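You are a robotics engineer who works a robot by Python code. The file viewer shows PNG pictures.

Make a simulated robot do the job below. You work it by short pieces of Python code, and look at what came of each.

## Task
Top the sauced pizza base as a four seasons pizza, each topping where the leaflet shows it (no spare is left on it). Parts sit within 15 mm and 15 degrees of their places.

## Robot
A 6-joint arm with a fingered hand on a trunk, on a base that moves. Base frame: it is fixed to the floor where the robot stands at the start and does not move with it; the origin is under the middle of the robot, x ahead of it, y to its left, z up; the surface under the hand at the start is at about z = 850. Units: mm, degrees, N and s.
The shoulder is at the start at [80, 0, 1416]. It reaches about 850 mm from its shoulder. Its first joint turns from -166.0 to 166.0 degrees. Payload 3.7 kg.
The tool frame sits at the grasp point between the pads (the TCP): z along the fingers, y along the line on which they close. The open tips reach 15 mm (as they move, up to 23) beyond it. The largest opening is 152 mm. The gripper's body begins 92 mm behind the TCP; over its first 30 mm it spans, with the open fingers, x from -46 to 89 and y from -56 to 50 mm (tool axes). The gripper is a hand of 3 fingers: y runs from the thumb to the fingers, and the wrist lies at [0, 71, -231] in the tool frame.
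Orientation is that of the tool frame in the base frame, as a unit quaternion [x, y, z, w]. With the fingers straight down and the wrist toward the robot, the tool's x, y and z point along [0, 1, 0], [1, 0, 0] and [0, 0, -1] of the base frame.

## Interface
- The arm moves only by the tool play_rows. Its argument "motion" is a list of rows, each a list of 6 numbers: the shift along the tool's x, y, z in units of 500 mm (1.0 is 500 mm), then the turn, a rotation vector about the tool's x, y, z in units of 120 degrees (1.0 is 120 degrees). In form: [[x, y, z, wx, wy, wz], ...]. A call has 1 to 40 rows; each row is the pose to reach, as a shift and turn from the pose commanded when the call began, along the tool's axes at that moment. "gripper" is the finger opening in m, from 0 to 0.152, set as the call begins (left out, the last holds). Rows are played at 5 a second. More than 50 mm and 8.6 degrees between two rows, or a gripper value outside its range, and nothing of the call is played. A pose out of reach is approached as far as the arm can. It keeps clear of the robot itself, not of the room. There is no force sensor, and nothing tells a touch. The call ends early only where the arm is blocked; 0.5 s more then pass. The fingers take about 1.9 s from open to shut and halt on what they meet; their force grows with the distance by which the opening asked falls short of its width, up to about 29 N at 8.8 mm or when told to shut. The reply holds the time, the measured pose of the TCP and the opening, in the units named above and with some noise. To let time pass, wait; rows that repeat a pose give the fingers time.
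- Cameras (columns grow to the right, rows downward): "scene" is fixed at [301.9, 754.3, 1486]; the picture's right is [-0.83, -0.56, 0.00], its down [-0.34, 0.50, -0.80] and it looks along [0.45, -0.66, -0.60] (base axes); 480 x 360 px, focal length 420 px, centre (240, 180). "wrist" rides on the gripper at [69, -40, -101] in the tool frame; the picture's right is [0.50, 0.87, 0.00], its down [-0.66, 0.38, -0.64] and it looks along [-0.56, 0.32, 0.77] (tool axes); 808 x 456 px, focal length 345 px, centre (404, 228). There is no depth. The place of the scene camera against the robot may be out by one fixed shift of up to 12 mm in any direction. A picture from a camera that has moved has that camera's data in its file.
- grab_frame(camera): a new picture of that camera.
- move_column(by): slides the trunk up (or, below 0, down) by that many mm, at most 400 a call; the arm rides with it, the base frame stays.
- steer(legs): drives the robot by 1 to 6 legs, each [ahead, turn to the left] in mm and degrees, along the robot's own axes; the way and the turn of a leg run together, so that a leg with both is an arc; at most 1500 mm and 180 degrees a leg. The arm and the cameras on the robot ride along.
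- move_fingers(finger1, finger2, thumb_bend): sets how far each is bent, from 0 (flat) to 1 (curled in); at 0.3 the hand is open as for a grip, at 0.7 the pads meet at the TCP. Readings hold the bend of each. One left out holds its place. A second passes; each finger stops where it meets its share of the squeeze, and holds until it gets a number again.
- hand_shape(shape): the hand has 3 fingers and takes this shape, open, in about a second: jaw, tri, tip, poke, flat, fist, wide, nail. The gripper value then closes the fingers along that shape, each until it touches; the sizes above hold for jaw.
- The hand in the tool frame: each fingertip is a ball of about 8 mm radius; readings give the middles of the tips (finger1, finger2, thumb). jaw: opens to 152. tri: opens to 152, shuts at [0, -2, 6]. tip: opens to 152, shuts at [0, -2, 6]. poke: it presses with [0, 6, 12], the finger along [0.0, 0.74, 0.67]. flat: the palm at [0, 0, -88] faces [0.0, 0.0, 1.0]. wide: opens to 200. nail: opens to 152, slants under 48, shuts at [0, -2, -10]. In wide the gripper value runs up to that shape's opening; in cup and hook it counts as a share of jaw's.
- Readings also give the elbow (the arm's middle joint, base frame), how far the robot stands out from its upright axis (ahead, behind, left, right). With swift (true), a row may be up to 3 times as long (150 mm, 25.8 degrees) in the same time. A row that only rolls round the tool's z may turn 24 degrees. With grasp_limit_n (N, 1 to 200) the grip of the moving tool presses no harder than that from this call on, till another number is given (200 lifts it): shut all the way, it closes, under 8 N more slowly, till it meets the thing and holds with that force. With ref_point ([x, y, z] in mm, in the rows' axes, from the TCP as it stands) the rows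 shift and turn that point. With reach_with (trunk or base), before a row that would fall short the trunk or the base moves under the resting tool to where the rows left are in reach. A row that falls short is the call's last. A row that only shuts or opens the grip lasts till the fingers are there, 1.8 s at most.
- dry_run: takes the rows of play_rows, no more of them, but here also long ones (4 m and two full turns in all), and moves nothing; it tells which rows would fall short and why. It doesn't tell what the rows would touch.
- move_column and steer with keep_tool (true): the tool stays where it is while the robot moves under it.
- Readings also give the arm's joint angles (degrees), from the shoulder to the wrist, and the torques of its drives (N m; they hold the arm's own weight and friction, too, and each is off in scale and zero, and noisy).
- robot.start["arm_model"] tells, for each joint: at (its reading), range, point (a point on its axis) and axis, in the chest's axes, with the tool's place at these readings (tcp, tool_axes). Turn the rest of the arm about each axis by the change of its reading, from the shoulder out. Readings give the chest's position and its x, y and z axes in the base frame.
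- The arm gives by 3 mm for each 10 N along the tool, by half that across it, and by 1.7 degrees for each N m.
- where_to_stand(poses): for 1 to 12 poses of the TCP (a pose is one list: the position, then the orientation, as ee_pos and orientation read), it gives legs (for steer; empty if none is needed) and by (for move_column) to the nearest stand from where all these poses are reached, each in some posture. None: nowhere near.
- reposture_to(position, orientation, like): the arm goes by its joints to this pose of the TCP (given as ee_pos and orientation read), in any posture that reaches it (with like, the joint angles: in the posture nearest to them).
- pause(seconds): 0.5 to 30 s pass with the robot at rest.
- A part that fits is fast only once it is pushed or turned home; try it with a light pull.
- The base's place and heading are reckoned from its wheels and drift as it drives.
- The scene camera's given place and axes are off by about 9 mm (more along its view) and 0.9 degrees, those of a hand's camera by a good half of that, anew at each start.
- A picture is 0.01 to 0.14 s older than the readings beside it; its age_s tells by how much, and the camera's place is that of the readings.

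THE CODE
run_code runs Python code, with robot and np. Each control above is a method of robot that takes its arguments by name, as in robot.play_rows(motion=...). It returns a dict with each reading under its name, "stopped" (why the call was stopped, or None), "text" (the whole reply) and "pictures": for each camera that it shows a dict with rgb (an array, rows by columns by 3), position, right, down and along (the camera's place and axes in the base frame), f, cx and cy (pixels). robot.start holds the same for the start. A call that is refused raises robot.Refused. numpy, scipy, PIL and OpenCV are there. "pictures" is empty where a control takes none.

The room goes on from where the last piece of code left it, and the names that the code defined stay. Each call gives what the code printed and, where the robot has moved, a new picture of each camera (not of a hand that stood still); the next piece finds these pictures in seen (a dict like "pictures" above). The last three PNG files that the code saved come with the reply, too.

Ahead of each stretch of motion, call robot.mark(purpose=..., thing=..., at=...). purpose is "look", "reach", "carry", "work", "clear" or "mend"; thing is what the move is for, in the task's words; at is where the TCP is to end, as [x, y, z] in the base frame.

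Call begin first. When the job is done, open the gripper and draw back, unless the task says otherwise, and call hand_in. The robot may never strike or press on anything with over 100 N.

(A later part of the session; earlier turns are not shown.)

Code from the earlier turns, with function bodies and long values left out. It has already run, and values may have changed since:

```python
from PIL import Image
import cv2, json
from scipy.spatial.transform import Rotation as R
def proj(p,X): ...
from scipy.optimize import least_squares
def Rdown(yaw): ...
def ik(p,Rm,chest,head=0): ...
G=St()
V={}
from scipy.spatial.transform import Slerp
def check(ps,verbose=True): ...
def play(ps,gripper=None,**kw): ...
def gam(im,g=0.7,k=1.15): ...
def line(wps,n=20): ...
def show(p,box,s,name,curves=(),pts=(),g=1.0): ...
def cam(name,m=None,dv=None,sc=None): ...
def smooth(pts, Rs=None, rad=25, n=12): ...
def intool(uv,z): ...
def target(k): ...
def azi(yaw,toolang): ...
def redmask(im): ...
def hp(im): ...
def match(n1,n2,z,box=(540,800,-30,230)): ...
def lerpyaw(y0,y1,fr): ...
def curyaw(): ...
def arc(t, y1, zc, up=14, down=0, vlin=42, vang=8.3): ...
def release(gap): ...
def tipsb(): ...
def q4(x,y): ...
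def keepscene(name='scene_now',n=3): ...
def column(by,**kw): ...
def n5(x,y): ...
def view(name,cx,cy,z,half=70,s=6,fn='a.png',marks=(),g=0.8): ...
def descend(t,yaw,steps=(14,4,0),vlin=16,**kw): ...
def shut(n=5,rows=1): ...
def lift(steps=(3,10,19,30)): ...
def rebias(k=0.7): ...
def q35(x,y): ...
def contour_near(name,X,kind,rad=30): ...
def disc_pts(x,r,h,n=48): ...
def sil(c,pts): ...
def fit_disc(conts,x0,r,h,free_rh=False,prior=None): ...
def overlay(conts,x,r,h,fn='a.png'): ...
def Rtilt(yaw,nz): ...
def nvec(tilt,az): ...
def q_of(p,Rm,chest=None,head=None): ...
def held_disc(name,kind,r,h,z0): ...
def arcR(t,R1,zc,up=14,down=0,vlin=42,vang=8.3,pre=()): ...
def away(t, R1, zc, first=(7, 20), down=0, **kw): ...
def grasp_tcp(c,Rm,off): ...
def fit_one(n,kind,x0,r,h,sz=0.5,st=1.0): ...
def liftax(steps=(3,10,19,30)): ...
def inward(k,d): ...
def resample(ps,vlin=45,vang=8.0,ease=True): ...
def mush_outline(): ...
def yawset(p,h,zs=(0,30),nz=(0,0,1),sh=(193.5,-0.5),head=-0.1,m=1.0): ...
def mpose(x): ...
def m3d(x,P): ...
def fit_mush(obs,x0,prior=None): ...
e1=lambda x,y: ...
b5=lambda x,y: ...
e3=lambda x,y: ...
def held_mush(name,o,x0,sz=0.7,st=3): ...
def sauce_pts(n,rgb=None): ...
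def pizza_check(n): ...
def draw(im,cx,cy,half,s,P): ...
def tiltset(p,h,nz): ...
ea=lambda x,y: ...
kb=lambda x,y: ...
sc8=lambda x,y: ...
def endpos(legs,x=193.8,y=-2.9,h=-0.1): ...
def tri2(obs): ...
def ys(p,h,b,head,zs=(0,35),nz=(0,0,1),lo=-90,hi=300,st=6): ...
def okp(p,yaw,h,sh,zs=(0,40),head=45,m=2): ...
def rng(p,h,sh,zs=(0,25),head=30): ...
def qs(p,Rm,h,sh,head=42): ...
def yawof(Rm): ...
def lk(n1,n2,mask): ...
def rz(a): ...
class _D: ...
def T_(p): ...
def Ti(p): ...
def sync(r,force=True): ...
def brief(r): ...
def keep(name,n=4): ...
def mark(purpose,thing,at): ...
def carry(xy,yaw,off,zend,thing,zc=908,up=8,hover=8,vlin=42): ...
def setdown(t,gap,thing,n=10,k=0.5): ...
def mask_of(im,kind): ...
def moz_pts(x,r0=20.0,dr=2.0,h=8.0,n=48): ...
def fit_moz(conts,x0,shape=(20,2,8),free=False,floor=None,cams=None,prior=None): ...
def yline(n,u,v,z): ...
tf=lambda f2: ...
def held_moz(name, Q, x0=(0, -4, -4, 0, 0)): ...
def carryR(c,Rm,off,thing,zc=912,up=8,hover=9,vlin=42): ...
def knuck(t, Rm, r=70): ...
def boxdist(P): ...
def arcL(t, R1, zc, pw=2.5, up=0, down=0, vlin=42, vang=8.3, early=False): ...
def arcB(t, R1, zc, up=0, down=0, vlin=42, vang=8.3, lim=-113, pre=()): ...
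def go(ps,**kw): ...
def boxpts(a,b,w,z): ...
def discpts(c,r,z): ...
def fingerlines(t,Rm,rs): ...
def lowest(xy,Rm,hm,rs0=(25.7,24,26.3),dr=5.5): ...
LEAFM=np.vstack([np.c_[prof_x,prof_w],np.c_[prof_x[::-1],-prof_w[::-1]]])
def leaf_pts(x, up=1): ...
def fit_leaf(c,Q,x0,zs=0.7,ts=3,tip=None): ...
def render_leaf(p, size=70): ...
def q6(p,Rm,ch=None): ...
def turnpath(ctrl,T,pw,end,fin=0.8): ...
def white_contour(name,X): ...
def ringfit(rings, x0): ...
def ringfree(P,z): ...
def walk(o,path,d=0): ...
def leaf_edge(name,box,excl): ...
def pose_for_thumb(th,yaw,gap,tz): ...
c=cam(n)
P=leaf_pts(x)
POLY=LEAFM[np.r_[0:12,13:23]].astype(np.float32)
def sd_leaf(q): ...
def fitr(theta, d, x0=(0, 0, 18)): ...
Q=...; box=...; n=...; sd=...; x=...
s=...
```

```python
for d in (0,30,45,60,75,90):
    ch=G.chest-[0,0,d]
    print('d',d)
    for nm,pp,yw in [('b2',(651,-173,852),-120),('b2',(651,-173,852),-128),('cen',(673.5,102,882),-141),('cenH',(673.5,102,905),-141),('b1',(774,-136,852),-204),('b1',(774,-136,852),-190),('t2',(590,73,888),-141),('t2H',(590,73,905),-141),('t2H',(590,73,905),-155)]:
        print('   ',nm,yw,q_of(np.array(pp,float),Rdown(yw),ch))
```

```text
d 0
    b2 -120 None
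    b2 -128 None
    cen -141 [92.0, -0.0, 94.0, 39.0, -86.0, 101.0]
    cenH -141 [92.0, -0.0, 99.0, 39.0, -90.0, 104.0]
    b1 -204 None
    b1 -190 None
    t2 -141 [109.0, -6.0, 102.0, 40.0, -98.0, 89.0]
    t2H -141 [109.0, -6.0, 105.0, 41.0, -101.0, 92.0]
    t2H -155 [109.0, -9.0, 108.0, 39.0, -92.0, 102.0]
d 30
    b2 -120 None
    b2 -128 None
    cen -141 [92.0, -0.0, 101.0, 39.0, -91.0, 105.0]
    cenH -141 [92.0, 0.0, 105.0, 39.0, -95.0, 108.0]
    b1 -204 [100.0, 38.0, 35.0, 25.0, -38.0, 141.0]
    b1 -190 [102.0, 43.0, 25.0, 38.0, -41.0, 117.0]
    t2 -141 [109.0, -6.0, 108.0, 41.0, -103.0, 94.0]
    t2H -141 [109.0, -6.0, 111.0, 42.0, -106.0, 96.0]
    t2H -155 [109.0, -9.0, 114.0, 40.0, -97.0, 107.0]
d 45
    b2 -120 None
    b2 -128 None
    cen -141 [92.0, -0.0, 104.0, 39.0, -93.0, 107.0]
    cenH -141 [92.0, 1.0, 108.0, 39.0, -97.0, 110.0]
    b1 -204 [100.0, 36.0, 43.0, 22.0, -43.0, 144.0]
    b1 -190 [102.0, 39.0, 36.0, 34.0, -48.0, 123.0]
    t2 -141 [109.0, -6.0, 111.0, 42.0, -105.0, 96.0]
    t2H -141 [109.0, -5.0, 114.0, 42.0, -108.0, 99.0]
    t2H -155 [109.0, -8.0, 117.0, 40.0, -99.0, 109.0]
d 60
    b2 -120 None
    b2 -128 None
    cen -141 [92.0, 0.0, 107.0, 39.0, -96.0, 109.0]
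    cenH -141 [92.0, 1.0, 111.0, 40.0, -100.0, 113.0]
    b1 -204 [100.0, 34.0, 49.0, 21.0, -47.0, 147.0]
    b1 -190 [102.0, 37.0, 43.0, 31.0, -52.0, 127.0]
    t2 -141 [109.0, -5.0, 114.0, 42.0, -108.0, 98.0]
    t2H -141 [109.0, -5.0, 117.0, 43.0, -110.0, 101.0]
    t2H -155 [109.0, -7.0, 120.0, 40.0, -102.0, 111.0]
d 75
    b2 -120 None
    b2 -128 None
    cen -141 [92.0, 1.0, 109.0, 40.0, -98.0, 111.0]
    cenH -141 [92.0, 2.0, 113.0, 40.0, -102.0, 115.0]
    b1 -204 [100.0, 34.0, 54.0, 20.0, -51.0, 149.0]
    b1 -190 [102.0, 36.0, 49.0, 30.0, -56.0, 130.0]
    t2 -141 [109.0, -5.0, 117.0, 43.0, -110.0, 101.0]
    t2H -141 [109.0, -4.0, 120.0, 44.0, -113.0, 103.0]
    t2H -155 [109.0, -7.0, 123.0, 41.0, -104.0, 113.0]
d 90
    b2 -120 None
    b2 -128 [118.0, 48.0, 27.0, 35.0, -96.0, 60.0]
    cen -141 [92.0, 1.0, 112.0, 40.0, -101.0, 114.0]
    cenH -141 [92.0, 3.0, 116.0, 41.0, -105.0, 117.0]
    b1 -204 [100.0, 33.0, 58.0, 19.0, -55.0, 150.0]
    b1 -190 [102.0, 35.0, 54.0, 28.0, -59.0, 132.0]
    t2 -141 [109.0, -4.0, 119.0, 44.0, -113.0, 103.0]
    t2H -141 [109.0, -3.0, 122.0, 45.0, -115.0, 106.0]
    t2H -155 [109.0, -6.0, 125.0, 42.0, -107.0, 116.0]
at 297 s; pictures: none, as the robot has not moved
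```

```python
for d in (100,110,120,130):
    ch=G.chest-[0,0,d]
    print('d',d,[q_of(np.array(pp,float),Rdown(yw),ch) for pp,yw in [((651,-173,851),-120),((651,-173,875),-120),((673.5,102,905),-141),((590,73,905),-151),((590,73,888),-151)]])
for y in (-60,-80,-100,-120,-140,-160,-173):
    x=620+(651-620)*(-4-y)/169
    for z in (905,930,960,990):
        print(y,z,[q_of(np.array([x,y,z]),Rdown(-120),G.chest-[0,0,d]) for d in (0,115)])
```

```text
d 100 [[117.0, 52.0, 21.0, 32.0, -98.0, 53.0], [117.0, 47.0, 37.0, 33.0, -107.0, 59.0], [92.0, 3.0, 117.0, 41.0, -106.0, 118.0], [109.0, -4.0, 126.0, 43.0, -111.0, 115.0], [109.0, -5.0, 123.0, 42.0, -108.0, 112.0]]
d 110 [[117.0, 49.0, 30.0, 33.0, -103.0, 56.0], [117.0, 47.0, 41.0, 34.0, -109.0, 60.0], [92.0, 4.0, 119.0, 42.0, -108.0, 120.0], [109.0, -4.0, 128.0, 44.0, -113.0, 116.0], [109.0, -5.0, 125.0, 43.0, -110.0, 113.0]]
d 120 [[117.0, 48.0, 35.0, 33.0, -106.0, 58.0], [117.0, 46.0, 44.0, 35.0, -112.0, 62.0], [92.0, 5.0, 120.0, 42.0, -110.0, 122.0], [109.0, -3.0, 129.0, 45.0, -114.0, 118.0], [109.0, -4.0, 126.0, 44.0, -112.0, 115.0]]
d 130 [[117.0, 47.0, 39.0, 34.0, -108.0, 60.0], [117.0, 46.0, 47.0, 35.0, -114.0, 64.0], [92.0, 6.0, 122.0, 43.0, -111.0, 123.0], [109.0, -2.0, 131.0, 46.0, -116.0, 120.0], [109.0, -3.0, 128.0, 44.0, -113.0, 117.0]]
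-60 905 [[113.0, 22.0, 69.0, 36.0, -110.0, 66.0], [113.0, 24.0, 91.0, 45.0, -128.0, 84.0]]
-60 930 [[113.0, 22.0, 75.0, 37.0, -114.0, 69.0], [113.0, 25.0, 94.0, 48.0, -132.0, 88.0]]
-60 960 [[113.0, 22.0, 81.0, 39.0, -119.0, 74.0], [113.0, 27.0, 98.0, 52.0, -135.0, 94.0]]
-60 990 [[113.0, 23.0, 86.0, 42.0, -124.0, 79.0], [113.0, 30.0, 101.0, 56.0, -138.0, 100.0]]
-80 905 [[114.0, 26.0, 62.0, 35.0, -108.0, 63.0], [114.0, 27.0, 86.0, 43.0, -127.0, 81.0]]
-80 930 [[114.0, 25.0, 69.0, 36.0, -113.0, 67.0], [114.0, 28.0, 89.0, 46.0, -131.0, 85.0]]
-80 960 [[114.0, 25.0, 75.0, 38.0, -118.0, 71.0], [114.0, 30.0, 92.0, 50.0, -134.0, 91.0]]
-80 990 [[114.0, 26.0, 81.0, 41.0, -123.0, 76.0], [114.0, 33.0, 95.0, 54.0, -138.0, 97.0]]
-100 905 [[115.0, 30.0, 54.0, 34.0, -106.0, 61.0], [115.0, 30.0, 80.0, 42.0, -126.0, 78.0]]
-100 930 [[115.0, 29.0, 62.0, 35.0, -111.0, 65.0], [115.0, 32.0, 83.0, 44.0, -129.0, 82.0]]
-100 960 [[115.0, 29.0, 69.0, 37.0, -116.0, 69.0], [115.0, 33.0, 87.0, 48.0, -133.0, 87.0]]
-100 990 [[115.0, 29.0, 75.0, 39.0, -121.0, 73.0], [115.0, 35.0, 90.0, 52.0, -136.0, 93.0]]
-120 905 [[115.0, 36.0, 44.0, 33.0, -102.0, 58.0], [115.0, 34.0, 73.0, 41.0, -124.0, 75.0]]
-120 930 [[115.0, 34.0, 53.0, 35.0, -108.0, 62.0], [115.0, 35.0, 77.0, 43.0, -128.0, 79.0]]
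-120 960 [[115.0, 33.0, 61.0, 36.0, -114.0, 66.0], [115.0, 37.0, 81.0, 46.0, -131.0, 84.0]]
-120 990 [[115.0, 33.0, 68.0, 38.0, -119.0, 71.0], [115.0, 39.0, 84.0, 49.0, -135.0, 89.0]]
-140 905 [[116.0, 44.0, 29.0, 32.0, -96.0, 53.0], [116.0, 38.0, 66.0, 39.0, -122.0, 72.0]]
-140 930 [[116.0, 40.0, 42.0, 33.0, -104.0, 58.0], [116.0, 39.0, 70.0, 41.0, -126.0, 76.0]]
-140 960 [[116.0, 38.0, 52.0, 35.0, -111.0, 63.0], [116.0, 40.0, 74.0, 44.0, -130.0, 80.0]]
-140 990 [[116.0, 38.0, 60.0, 37.0, -117.0, 67.0], [116.0, 42.0, 77.0, 47.0, -133.0, 85.0]]
-160 905 [None, [117.0, 42.0, 57.0, 37.0, -119.0, 68.0]]
-160 930 [[117.0, 49.0, 23.0, 32.0, -96.0, 52.0], [117.0, 43.0, 62.0, 39.0, -123.0, 72.0]]
-160 960 [[117.0, 44.0, 41.0, 34.0, -107.0, 59.0], [117.0, 44.0, 66.0, 42.0, -127.0, 76.0]]
-160 990 [[117.0, 42.0, 50.0, 35.0, -114.0, 64.0], [117.0, 45.0, 70.0, 45.0, -131.0, 81.0]]
-173 905 [None, [117.0, 46.0, 51.0, 36.0, -117.0, 66.0]]
-173 930 [None, [117.0, 46.0, 56.0, 38.0, -121.0, 69.0]]
-173 960 [[117.0, 49.0, 29.0, 33.0, -102.0, 55.0], [117.0, 47.0, 61.0, 40.0, -125.0, 74.0]]
-173 990 [[117.0, 46.0, 42.0, 34.0, -111.0, 61.0], [117.0, 48.0, 64.0, 43.0, -129.0, 78.0]]
at 297 s; pictures: none, as the robot has not moved
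```

```python
def arcN(t,R1,zc,up=0,down=0,vlin=42,vang=8.3,lim=-113,pw=0.75,sign=-1):
    p0=G.p.copy(); t=np.array(t,float); a=p0+[0,0,up]; b=t+[0,0,down]
    Rs=Slerp([0,1],R.from_matrix([G.R,R1]))
    c1=np.r_[a[:2]+(b-a)[:2]*0.08,max(zc+(zc-a[2])*0.3,a[2])]; c2=np.r_[b[:2]-(b-a)[:2]*0.12,max(zc+(zc-b[2])*0.3,b[2])]
    for A in range(0,60,2):
        out=[(p0,G.R.copy())]
        if up:
            for s in np.linspace(0,1,6)[1:]: out.append((p0+(a-p0)*s,G.R.copy()))
        for s in np.linspace(0,1,41)[1:]:
            q=(1-s)**3*a+3*(1-s)**2*s*c1+3*(1-s)*s*s*c2+s**3*b
            w=np.clip(np.linalg.norm((q-a)[:2])/max(np.linalg.norm((b-a)[:2]),1e-6),0,1)
            out.append((q,R.from_euler('z',sign*A*np.sin(np.pi*w**pw),degrees=True).as_matrix()@Rs(w).as_matrix()))
        if down:
            for s in np.linspace(0,1,6)[1:]: out.append((b+(t-b)*s,R1))
        ps=resample(out,vlin,vang); qq=[q_of(*p) for p in ps]
        if all(x is not None and x[4]>=lim for x in qq) and check(ps,False)==0: print('bump',A,'rows',len(ps)); return ps
    raise RuntimeError('no path')
tgt=np.array([652.5,-171,978.])
R1=Rdown(-121)
p0=G.p.copy()
wp=[]
Rs=Slerp([0,1],R.from_matrix([G.R,R1]))
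for A in range(0,30,2):
    out=[(p0,G.R.copy())]
    c1=p0+[0,-4,22]; c2=tgt+[-10,50,-12]
    for s in np.linspace(0,1,41)[1:]:
        q=(1-s)**3*p0+3*(1-s)**2*s*c1+3*(1-s)*s*s*c2+s**3*tgt
        out.append((q,R.from_euler('z',-A*np.sin(np.pi*s**0.8),degrees=True).as_matrix()@Rs(s).as_matrix()))
    ps=resample(out,40,8); qq=[q_of(*p) for p in ps]
    if all(x is not None and x[4]>=-113 for x in qq) and check(ps,False)==0: break
print(A); 
for p_,q_ in zip(ps,qq): print(p_[0].round(0),round(yawof(p_[1])),q_)
mark('reach','basil leaf',[652.5,-171,852])
r=go(ps,gripper=40)
p=keep('s3')
view('s3',650,-170,855.5,half=45,s=8,fn='a.png')
s=keepscene('sc3'); show(s,(270,155,335,205),14,'b.png',g=0.8)
```

```text
8
[619. -12. 913.] -124 [111.0, 12.0, 85.0, 39.0, -112.0, 75.0]
[626. -44. 932.] -127 [113.0, 17.0, 82.0, 39.0, -112.0, 78.0]
[633. -78. 947.] -127 [115.0, 23.0, 76.0, 39.0, -113.0, 76.0]
[ 640. -113.  960.] -126 [116.0, 30.0, 66.0, 38.0, -113.0, 73.0]
[ 648. -148.  972.] -123 [117.0, 39.0, 53.0, 36.0, -111.0, 67.0]
[ 651. -166.  977.] -122 [117.0, 44.0, 44.0, 35.0, -109.0, 62.0]
[ 652. -171.  978.] -121 [117.0, 46.0, 40.0, 34.0, -108.0, 61.0]
t 298.5 stopped None pos [ 652.6 -171.   978. ] yaw -121.1 z [ 0.004  0.001 -1.   ] gap 40.5 bend [0.64, 0.64, 0.51] 
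   tips [[25.1, 14.4, -9.8], [-23.8, 14.6, -9.9], [-0.3, -28.2, -10.5]] q [116.9, 46.3, 0.0, 39.7, 34.3, -107.6, 60.3] chest [ 341.4  184.8 1471. ]
   err [0.1 0.  0. ] 0.3 deg
at 298 s; pictures: scene, wrist, a.png, b.png
```

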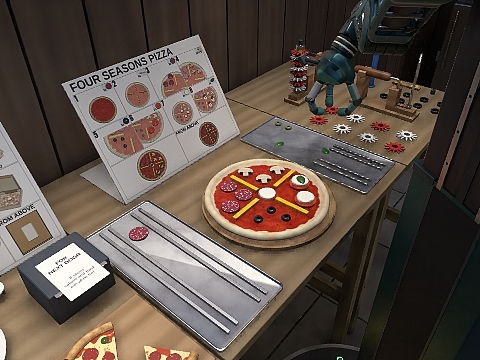

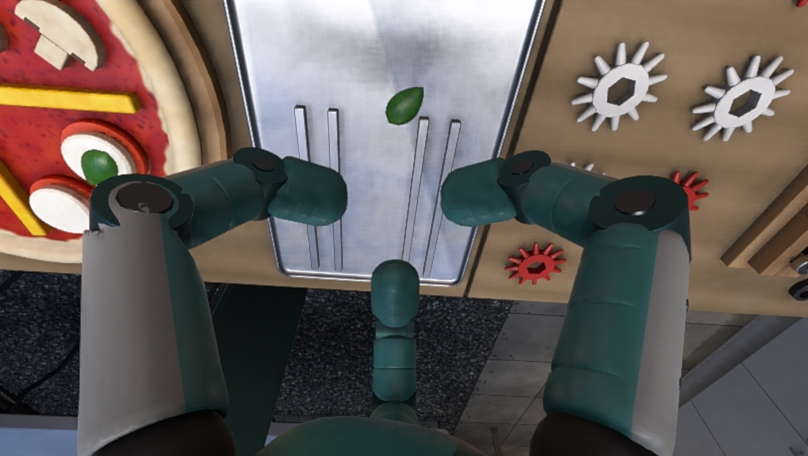

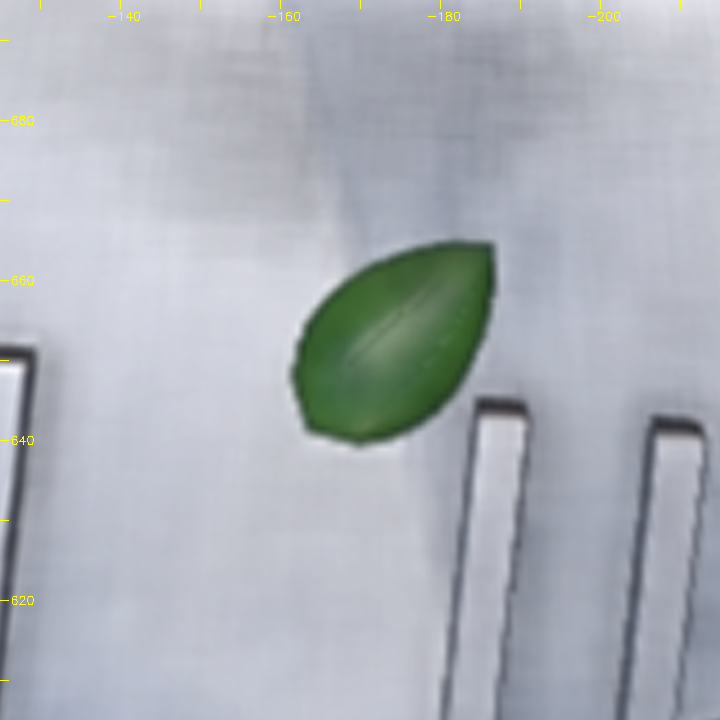

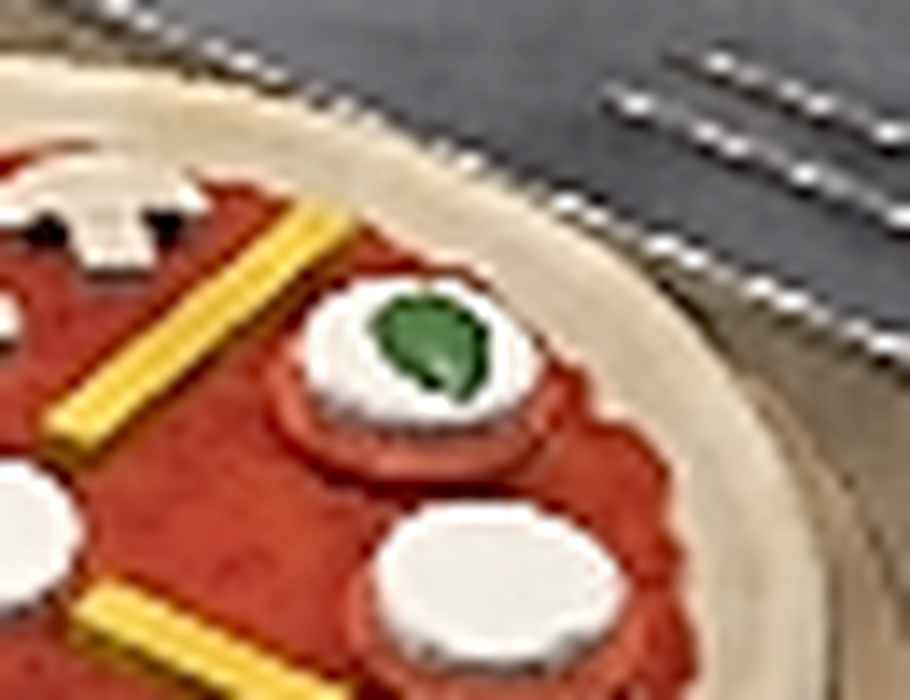

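```python
Q=contour_near('s3',np.array([653,-174,856.]),'green')
x,sd=fit_leaf(cam('s3'),Q,[653,-174,855.5,-44,0,0],zs=0.3,ts=2); print(x.round(1),round(sd,2))
r=column(-108)
p=keep('s4')
Q=contour_near('s4',np.array([653,-174,856.]),'green')
x,sd=fit_leaf(cam('s4'),Q,[653,-174,855.5,-44,0,0],zs=0.3,ts=2); print(x.round(1),round(sd,2)); xb2=x
tb=tipsb(); print(tb.round(1))
view('s4',650,-175,855.5,half=45,s=8,fn='a.png',marks=[(t[0],t[1],8) for t in tb])
view('s4',650,-175,860,half=45,s=8,fn='b.png',marks=[(t[0],t[1],8) for t in tb])
```

```text
[ 652.9 -175.1  855.5  -44.    -0.4   10.7] 0.54
t 300.4 stopped None pos [ 652.8 -170.9  869.3] yaw -121.1 z [ 0.005  0.003 -1.   ] gap 40.5 bend [0.64, 0.64, 0.51] 
   tips [[25.1, 14.4, -9.8], [-23.8, 14.6, -9.9], [-0.3, -28.2, -10.5]] q [116.9, 46.3, 0.0, 39.6, 34.3, -107.6, 60.3] chest [ 340.   184.5 1364.3]
   err [ 0.3  0.1 -0.7]
[ 654.3 -175.1  855.5  -44.1   -0.5    6.3] 0.33
[[ 666.8 -196.2  879.1]
 [ 624.8 -171.1  879.1]
 [ 667.  -146.6  879.9]]
at 300 s; pictures: scene, wrist, a.png, b.png
```

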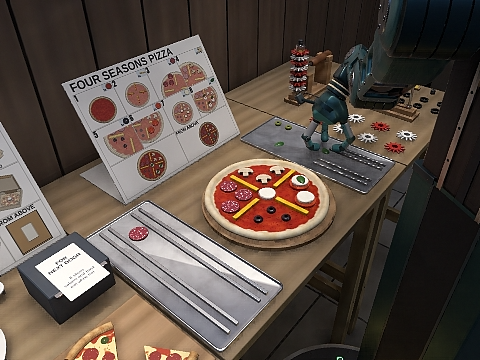

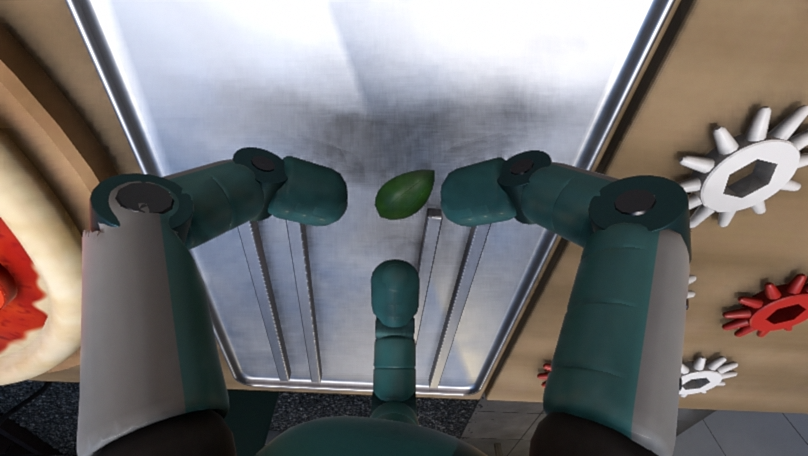

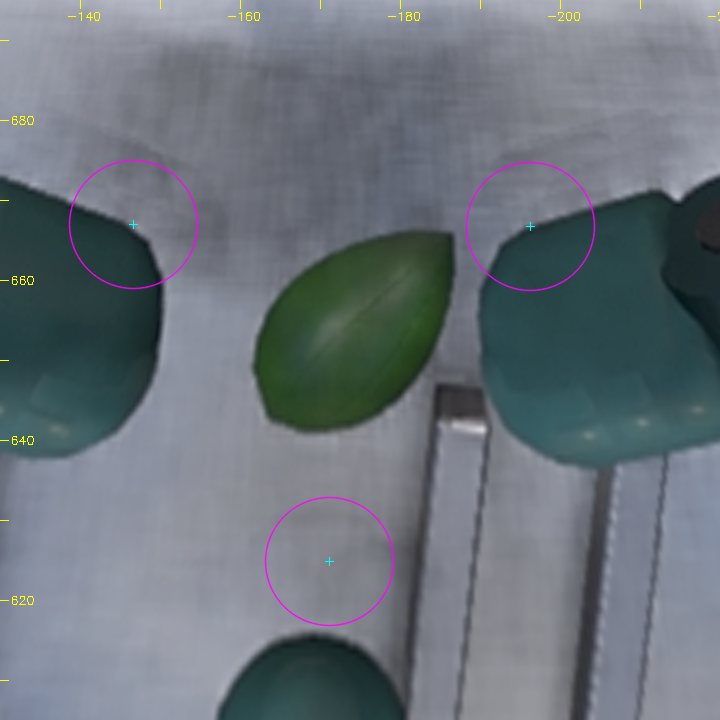

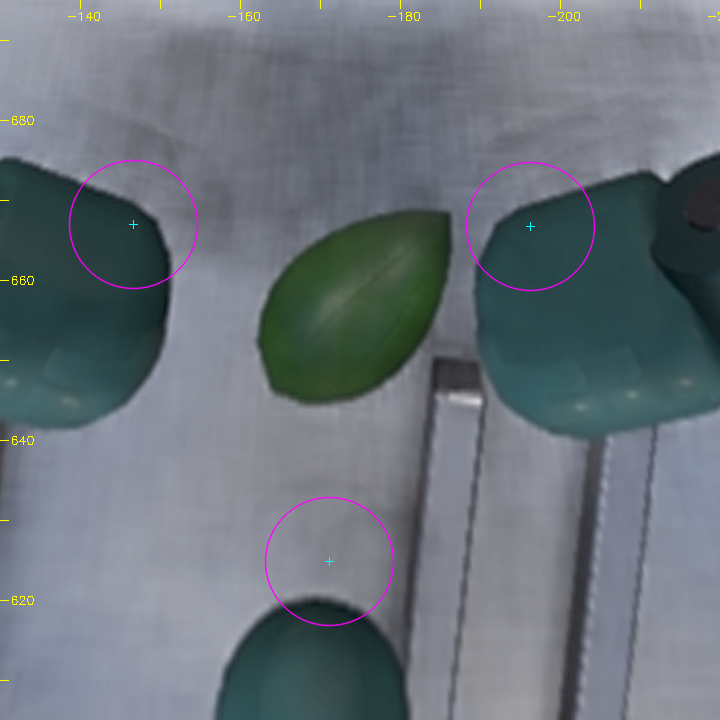

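```python
rebias(0.7)
R1=Rdown(-136); t=np.array([653.2,-174.6,852.2])
ps=resample(line([(np.r_[t[:2],862],R1),(t,R1)]),8,7.5)
print([ (p_[0].round(1).tolist(),round(yawof(p_[1]))) for p_ in ps], q_of(*ps[-1]))
mark('reach','basil leaf',t)
r=go(ps)
p=keep('s5'); tb=tipsb(); print(tb.round(1))
view('s5',650,-175,855.5,half=45,s=8,fn='a.png',marks=[(t_[0],t_[1],8) for t_ in tb])
show(p,(290,140,510,330),4,'b.png',g=0.7)
```

```text
[([652.9, -172.2, 867.0], -126), ([653.1, -173.9, 863.4], -133), ([653.2, -174.6, 857.2], -136), ([653.2, -174.6, 853.4], -136), ([653.2, -174.6, 852.2], -136)] [118.0, 43.0, 42.0, 38.0, -99.0, 72.0]
t 301.7 stopped None pos [ 652.7 -175.3  853.4] yaw -136.0 z [ 0.002  0.006 -1.   ] gap 40.5 bend [0.64, 0.64, 0.51] 
   tips [[25.1, 14.4, -9.8], [-23.8, 14.6, -9.9], [-0.3, -28.2, -10.5]] q [118.0, 43.6, 0.0, 41.3, 37.8, -98.8, 71.4] chest [ 339.8  184.6 1364.4]
   err [-0.5 -0.7  1.2] 0.3 deg
[[ 659.8 -203.4  863.1]
 [ 625.7 -168.4  863.3]
 [ 672.8 -155.6  864.1]]
at 302 s; pictures: scene, wrist, a.png, b.png
```

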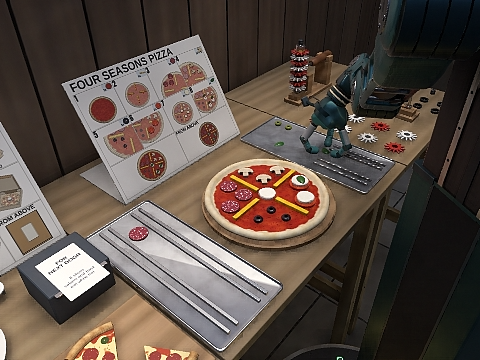

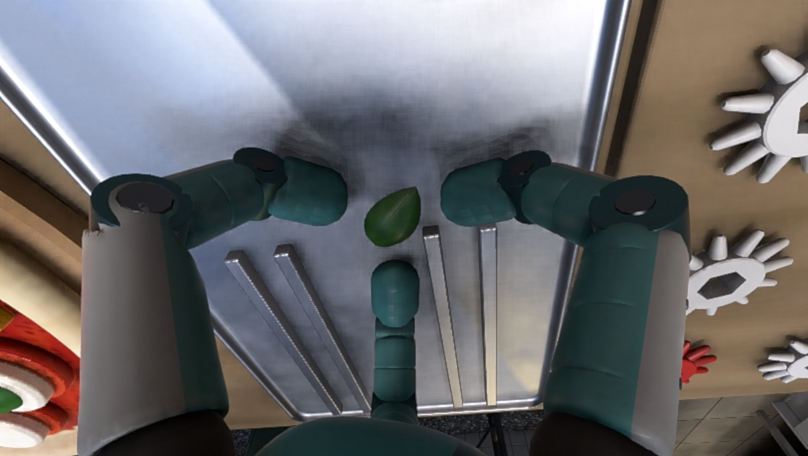

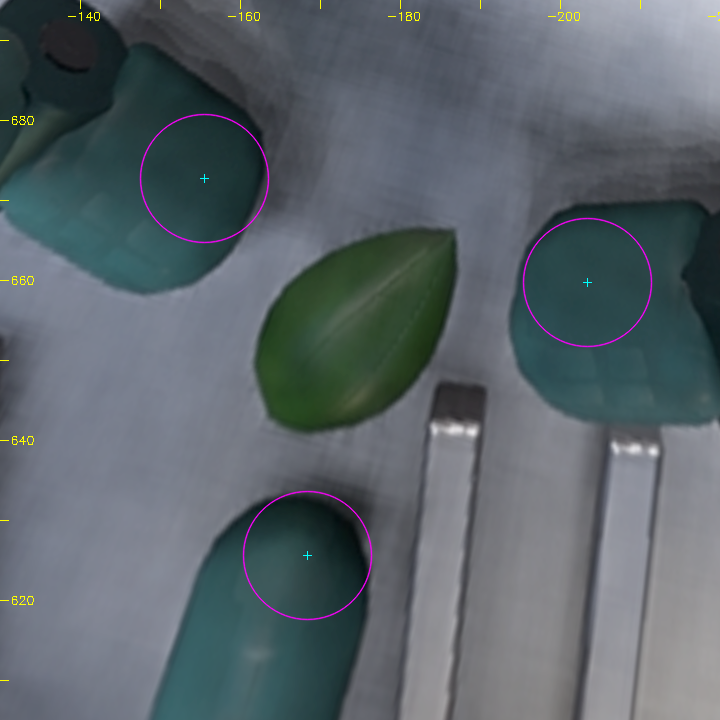

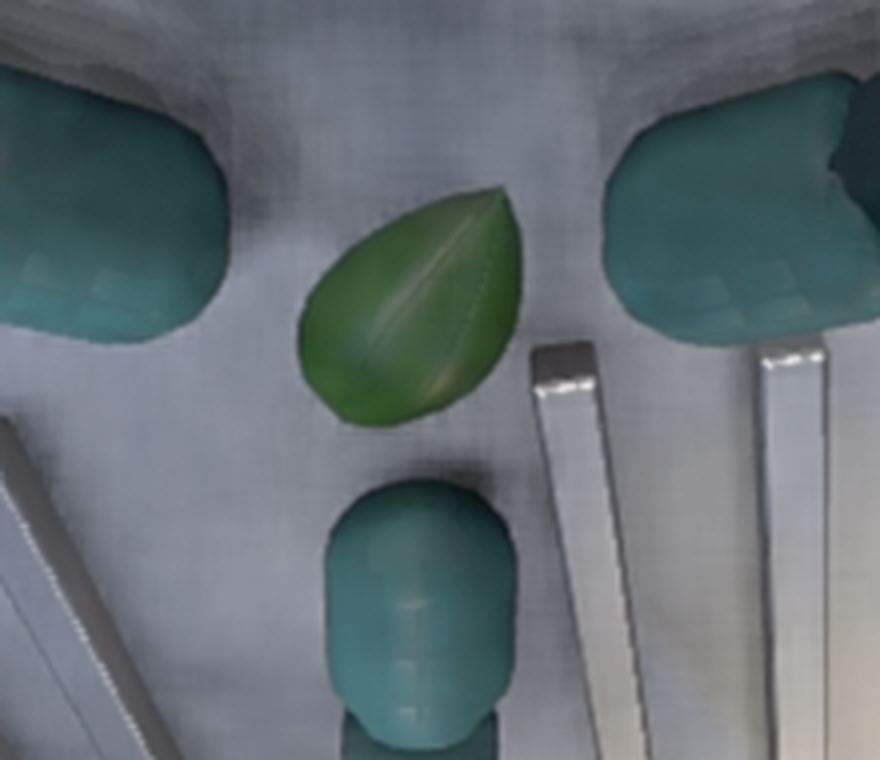

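```python
t=G.p+[0.3,0.4,-1.3]
r=play([(t,G.R.copy())]*3,gripper=17,grasp_limit_n=10)
p=keep('s6'); tb=tipsb(); print(tb.round(1))
show(p,(290,140,510,330),4,'b.png',g=0.6)
```

```text
t 302.7 stopped None pos [ 652.4 -175.8  851. ] yaw -135.9 z [-0.     0.004 -1.   ] gap 21.5 bend [0.74, 0.74, 0.57] 
   tips [[11.5, 7.3, -15.1], [-10.4, 6.0, -15.1], [-0.5, -15.7, -13.2]] q [118.0, 43.5, 0.0, 41.2, 37.8, -98.7, 71.2] chest [ 340.   184.4 1364.4]
   err [-1.1 -1.6  0.1] 0.3 deg
[[ 655.2 -189.2  866. ]
 [ 640.9 -172.6  866.1]
 [ 663.4 -164.6  864.2]]
at 303 s; pictures: scene, wrist, b.png
```

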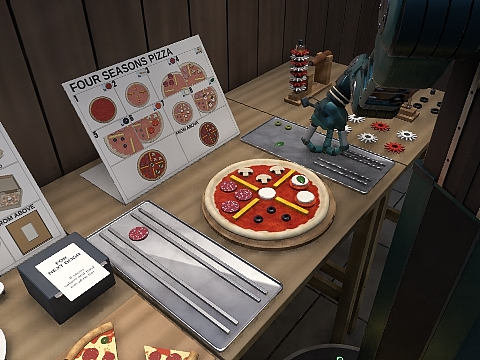

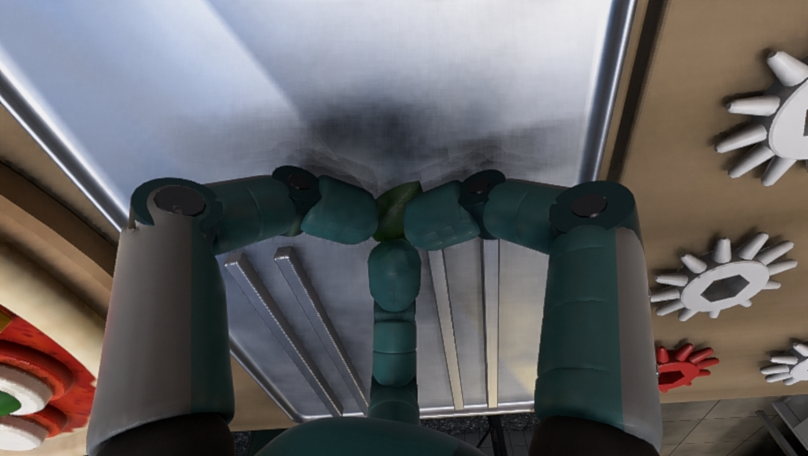

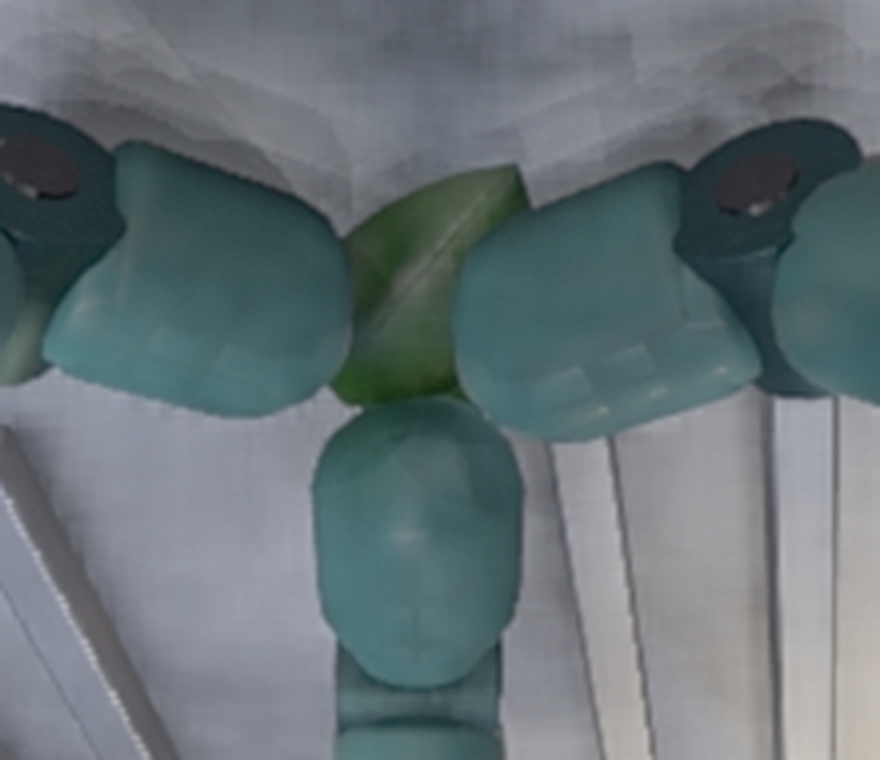

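```python
print(G.r['text'])
n='s6'; c=cam(n)
box=(365,170,432,250)
Q=leaf_edge(n,np.array(box),lambda P:~(((P[:,1]<199)&(P[:,0]<424)&~((P[:,0]>405)&(P[:,1]>191)))|((P[:,1]>236.5)&(P[:,0]<380))))
ims=[]
for z0 in (855.5,857.5,859.5):
    x,sd=fit_leaf(c,Q,[656,-175,z0,-44,0,0],zs=0.3,ts=10,tip=np.array([419.2,181.0])); print(n,z0,x.round(1),round(sd,2))
    P=leaf_pts(x); show(V[n],(box[0]-10,box[1]-10,box[2]+10,box[3]+10),7,'t.png',curves=[proj(c,P[:24])],pts=Q[::3],g=0.6); ims.append(np.array(Image.open('t.png')))
Image.fromarray(np.hstack(ims)).save('a.png')
Q5=contour_near('s5',np.array([654,-175,856.]),'green')
for z0 in (854,855.5,857):
    x,sd=fit_leaf(cam('s5'),Q5,[654,-175,z0,-44,0,0],zs=0.3,ts=10); print('s5',x.round(1),round(sd,2))
ims=[]
for n in ['Q2','Q3','Q4','Q6','Q7','Q8','s5','s6']:
    im=np.array(Image.fromarray(V[n]['rgb']).crop((270,140,520,300)).resize((500,320),Image.LANCZOS))
    im=np.ascontiguousarray(gam(im,0.6,1.0)); cv2.putText(im,n+' z%.1f'%V[n]['tcp'][2],(10,30),0,0.8,(255,255,0),2); ims.append(im)
Image.fromarray(np.vstack([np.hstack(ims[i:i+4]) for i in (0,4)])).save('b.png')
```

```text
time: 302.7
ee_pos: [645.9, -189.0, 851.0]
orientation: [0.915, -0.404, -0.001, -0.002]
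finger_gap: 21.5
shape: nail
bend: [0.74, 0.74, 0.57]
fingertips: [[11.5, 7.3, -15.1], [-10.4, 6.0, -15.1], [-0.5, -15.7, -13.2]]
joint angles: [118.0, 43.5, 0.0, 41.2, 37.8, -98.7, 71.2]
joint torques: [-1.11, 13.0, -0.63, 3.65, 0.59, 0.07, 0.22]
elbow: [499.2, 3.1, 1141.7]
joints allow a turn about the tool's z of: [90.0, -20.0]
trunk travel left (down, up): [-724.0, 116.0]
robot x, y, heading: [346.4, 179.6, 50.4]
stands out: [268.0, 268.0, 304.0, 568.0]
chest position: [344.9, 180.8, 1364.4]
chest axes: [[0.6392, 0.7691, 0.0001], [-0.7691, 0.6392, 0.0002], [0.0001, -0.0002, 1.0]]
s6 855.5 [ 657.9 -178.1  855.5  -44.6    2.2   -7. ] 0.25
s6 857.5 [ 659.  -178.6  857.5  -43.4    1.3   -9.2] 0.26
s6 859.5 [ 660.1 -179.1  859.5  -42.3    0.5  -11.5] 0.27
s5 [ 653.6 -175.   854.   -44.     2.3    5.9] 0.19
s5 [ 654.7 -175.4  855.5  -42.7    1.3    7.6] 0.2
s5 [ 655.8 -175.8  856.9  -41.6    0.2    9.1] 0.23
at 303 s; pictures: t.png, a.png, b.png
```

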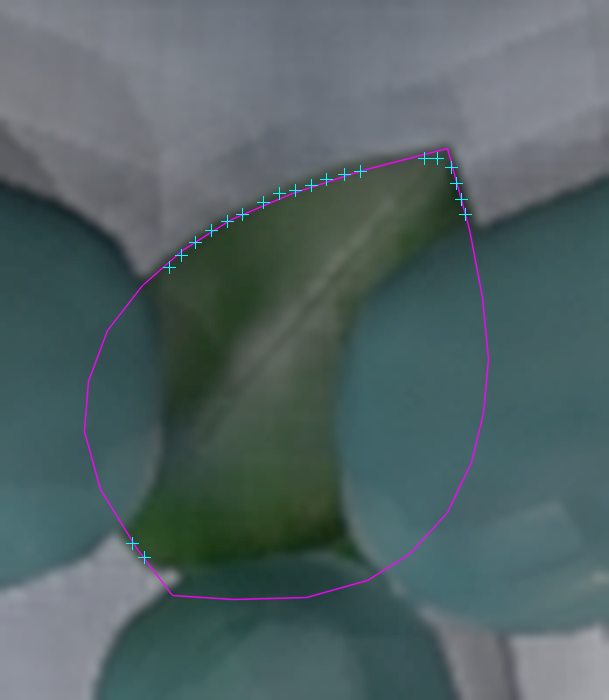

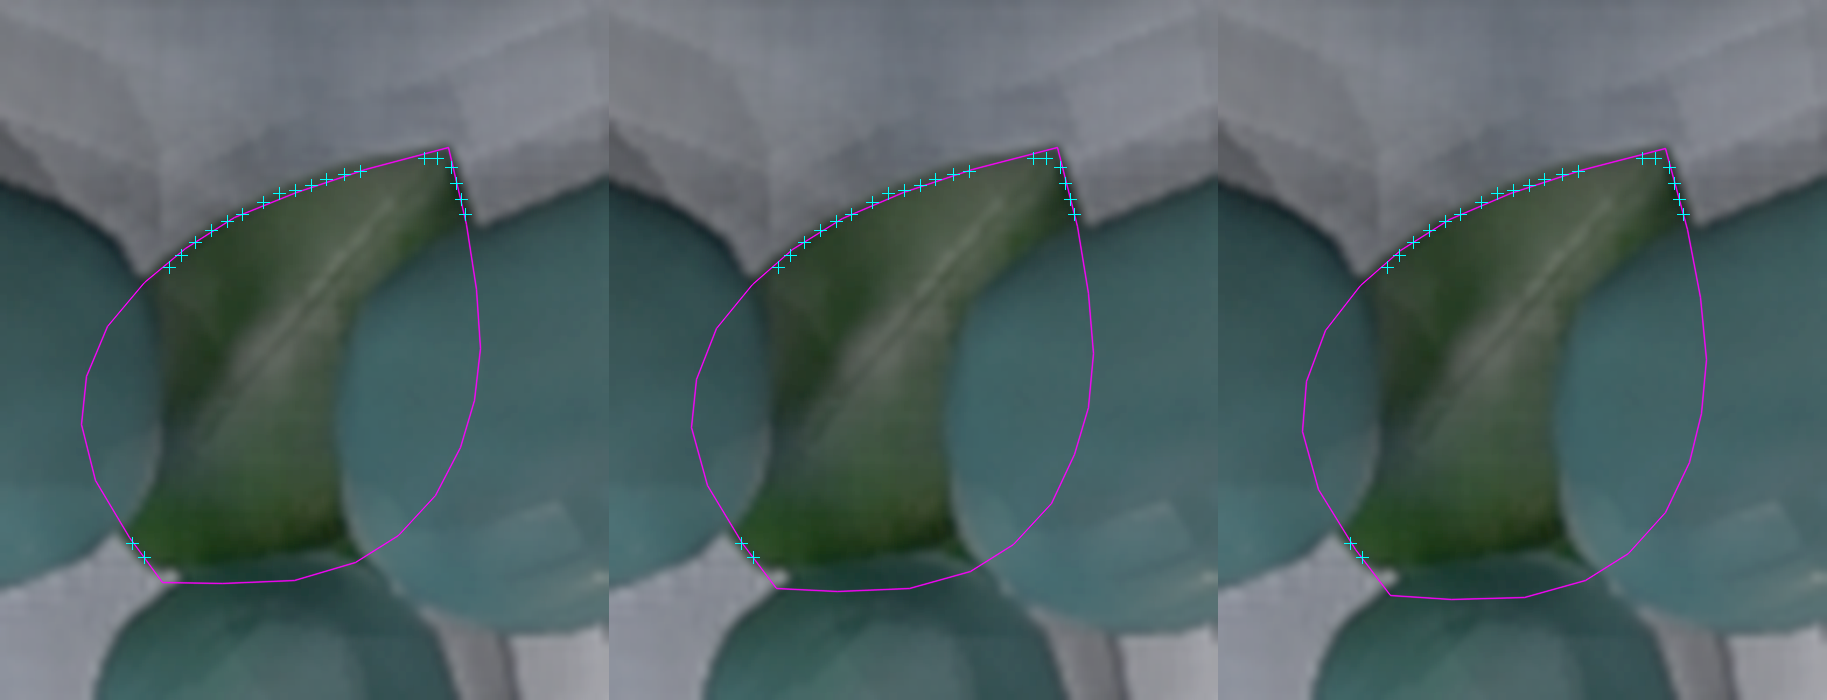

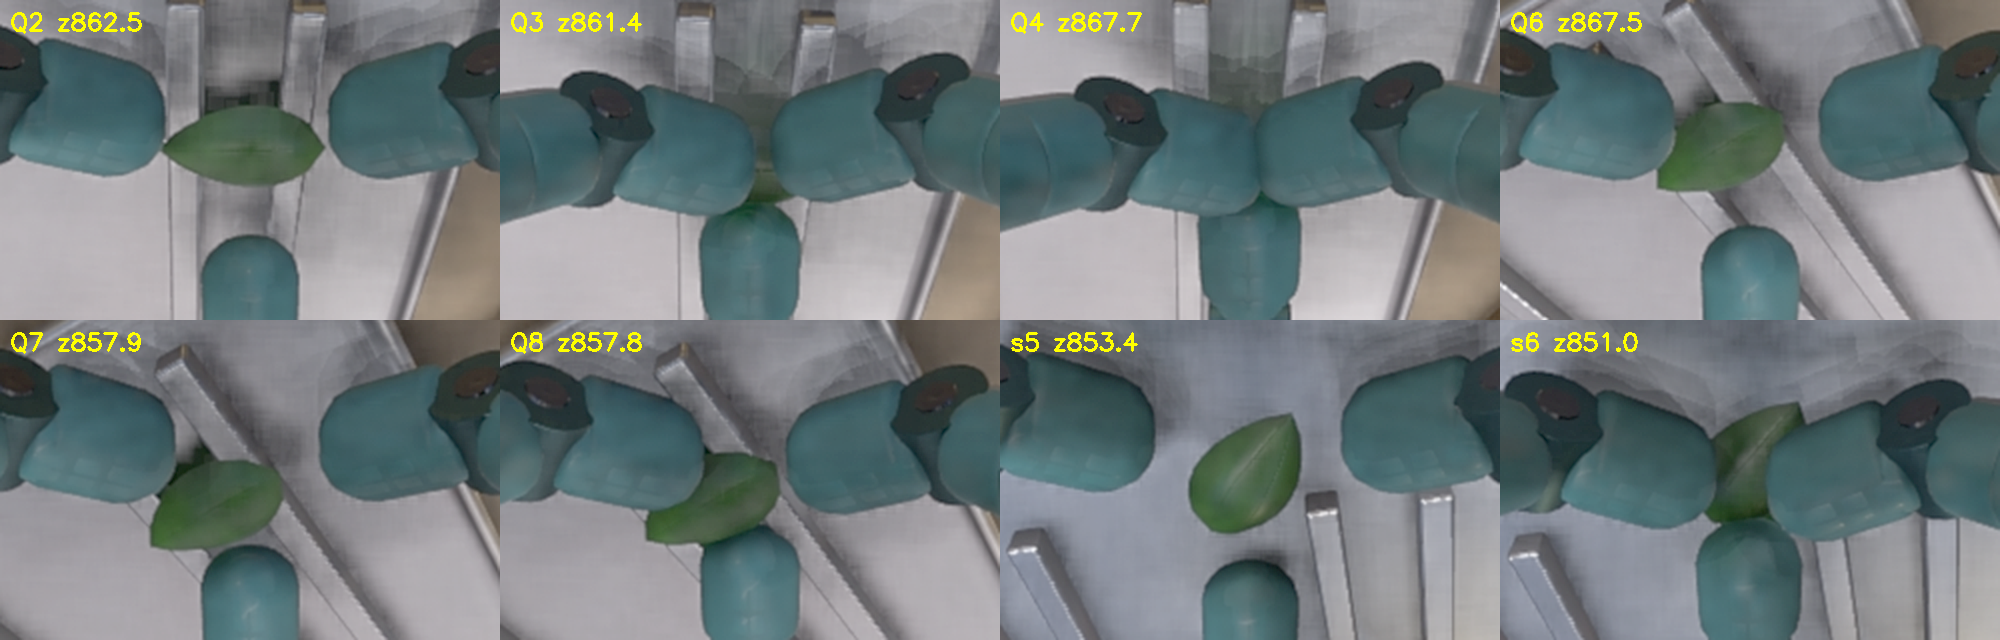

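```python
mark('carry','basil leaf',[673.5,102,882])
r=lift((2.5,6,11,17))
p=keep('s7'); tb=tipsb(); print(tb.round(1))
show(p,(290,140,510,330),4,'b.png',g=0.6)
```

```text
t 303.9 stopped None pos [ 654.8 -175.8  867.5] yaw -135.9 z [ 0.001  0.002 -1.   ] gap 18.8 bend [0.71, 0.71, 0.57] 
   tips [[15.2, 8.7, -9.9], [-14.8, 8.8, -10.5], [0.1, -17.2, -10.3]] q [117.9, 42.6, 0.0, 46.8, 38.4, -102.3, 74.3] chest [ 340.1  184.4 1364.4]
   err [ 1.3 -1.6 -0.4] 0.2 deg
[[ 659.2 -192.8  877.4]
 [ 638.2 -171.4  878. ]
 [ 667.2 -163.9  877.8]]
at 304 s; pictures: scene, wrist, b.png
```

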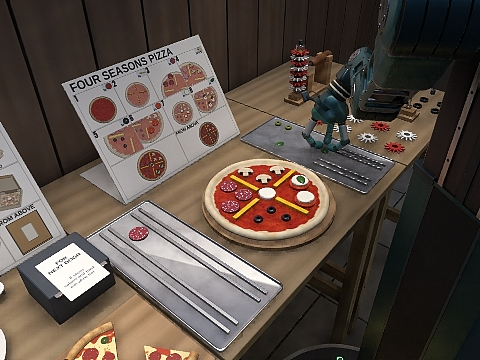

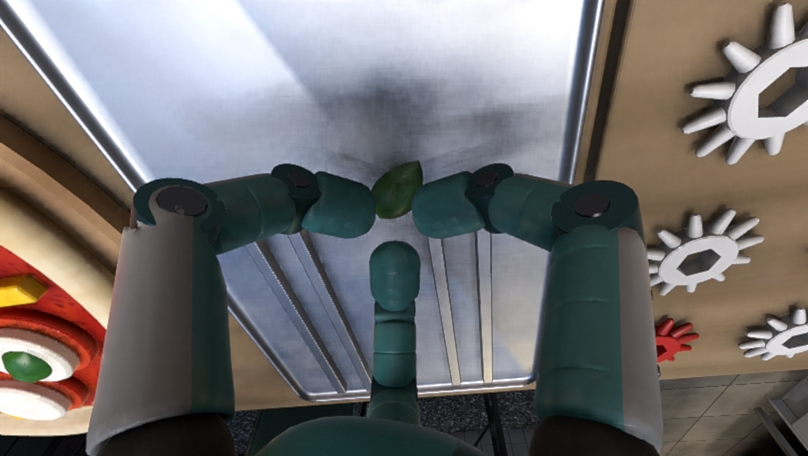

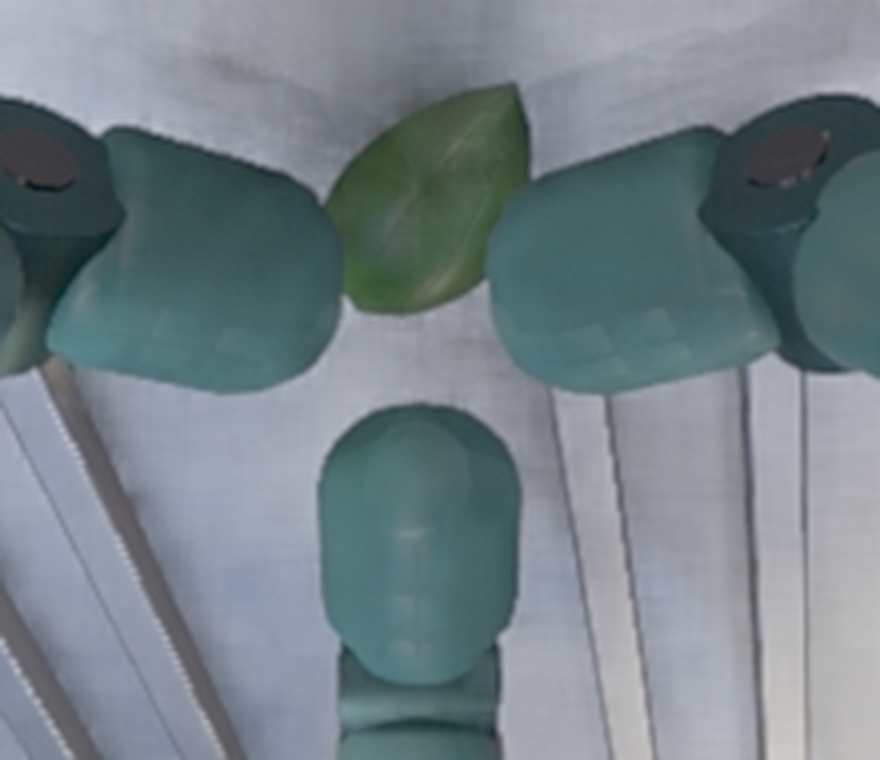

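```python
ims=[]
for n in ['s0','s1','s3','s4','s5','s7']:
    c=cam(n); uv=proj(c,np.array([652,-180,854.])); d=np.linalg.norm(np.array(V[n]['position'])-[652,-180,854]); h=int(345/d*26*(1.6 if n in('s0','s1') else 1))
    box=(int(uv[0])-h,int(uv[1])-h,int(uv[0])+h,int(uv[1])+h); s_=600/(2*h)
    im=np.array(Image.fromarray(V[n]['rgb']).crop(box).resize((600,600),Image.LANCZOS)); im=np.ascontiguousarray(gam(im,0.75,1.0))
    cv2.putText(im,'%s %d %d x%.2f'%(n,box[0],box[1],s_),(5,20),0,0.6,(255,255,0),1); ims.append(im); print(n,box,s_)
Image.fromarray(np.vstack([np.hstack(ims[:3]),np.hstack(ims[3:])])).save('a.png')
```

```text
s0 (740, 112, 856, 228) 5.172413793103448
s1 (714, 92, 832, 210) 5.084745762711864
s3 (376, 69, 450, 143) 8.108108108108109
s4 (354, 134, 480, 260) 4.761904761904762
s5 (338, 148, 478, 288) 4.285714285714286
s7 (345, 136, 471, 262) 4.761904761904762
at 304 s; pictures: a.png
```

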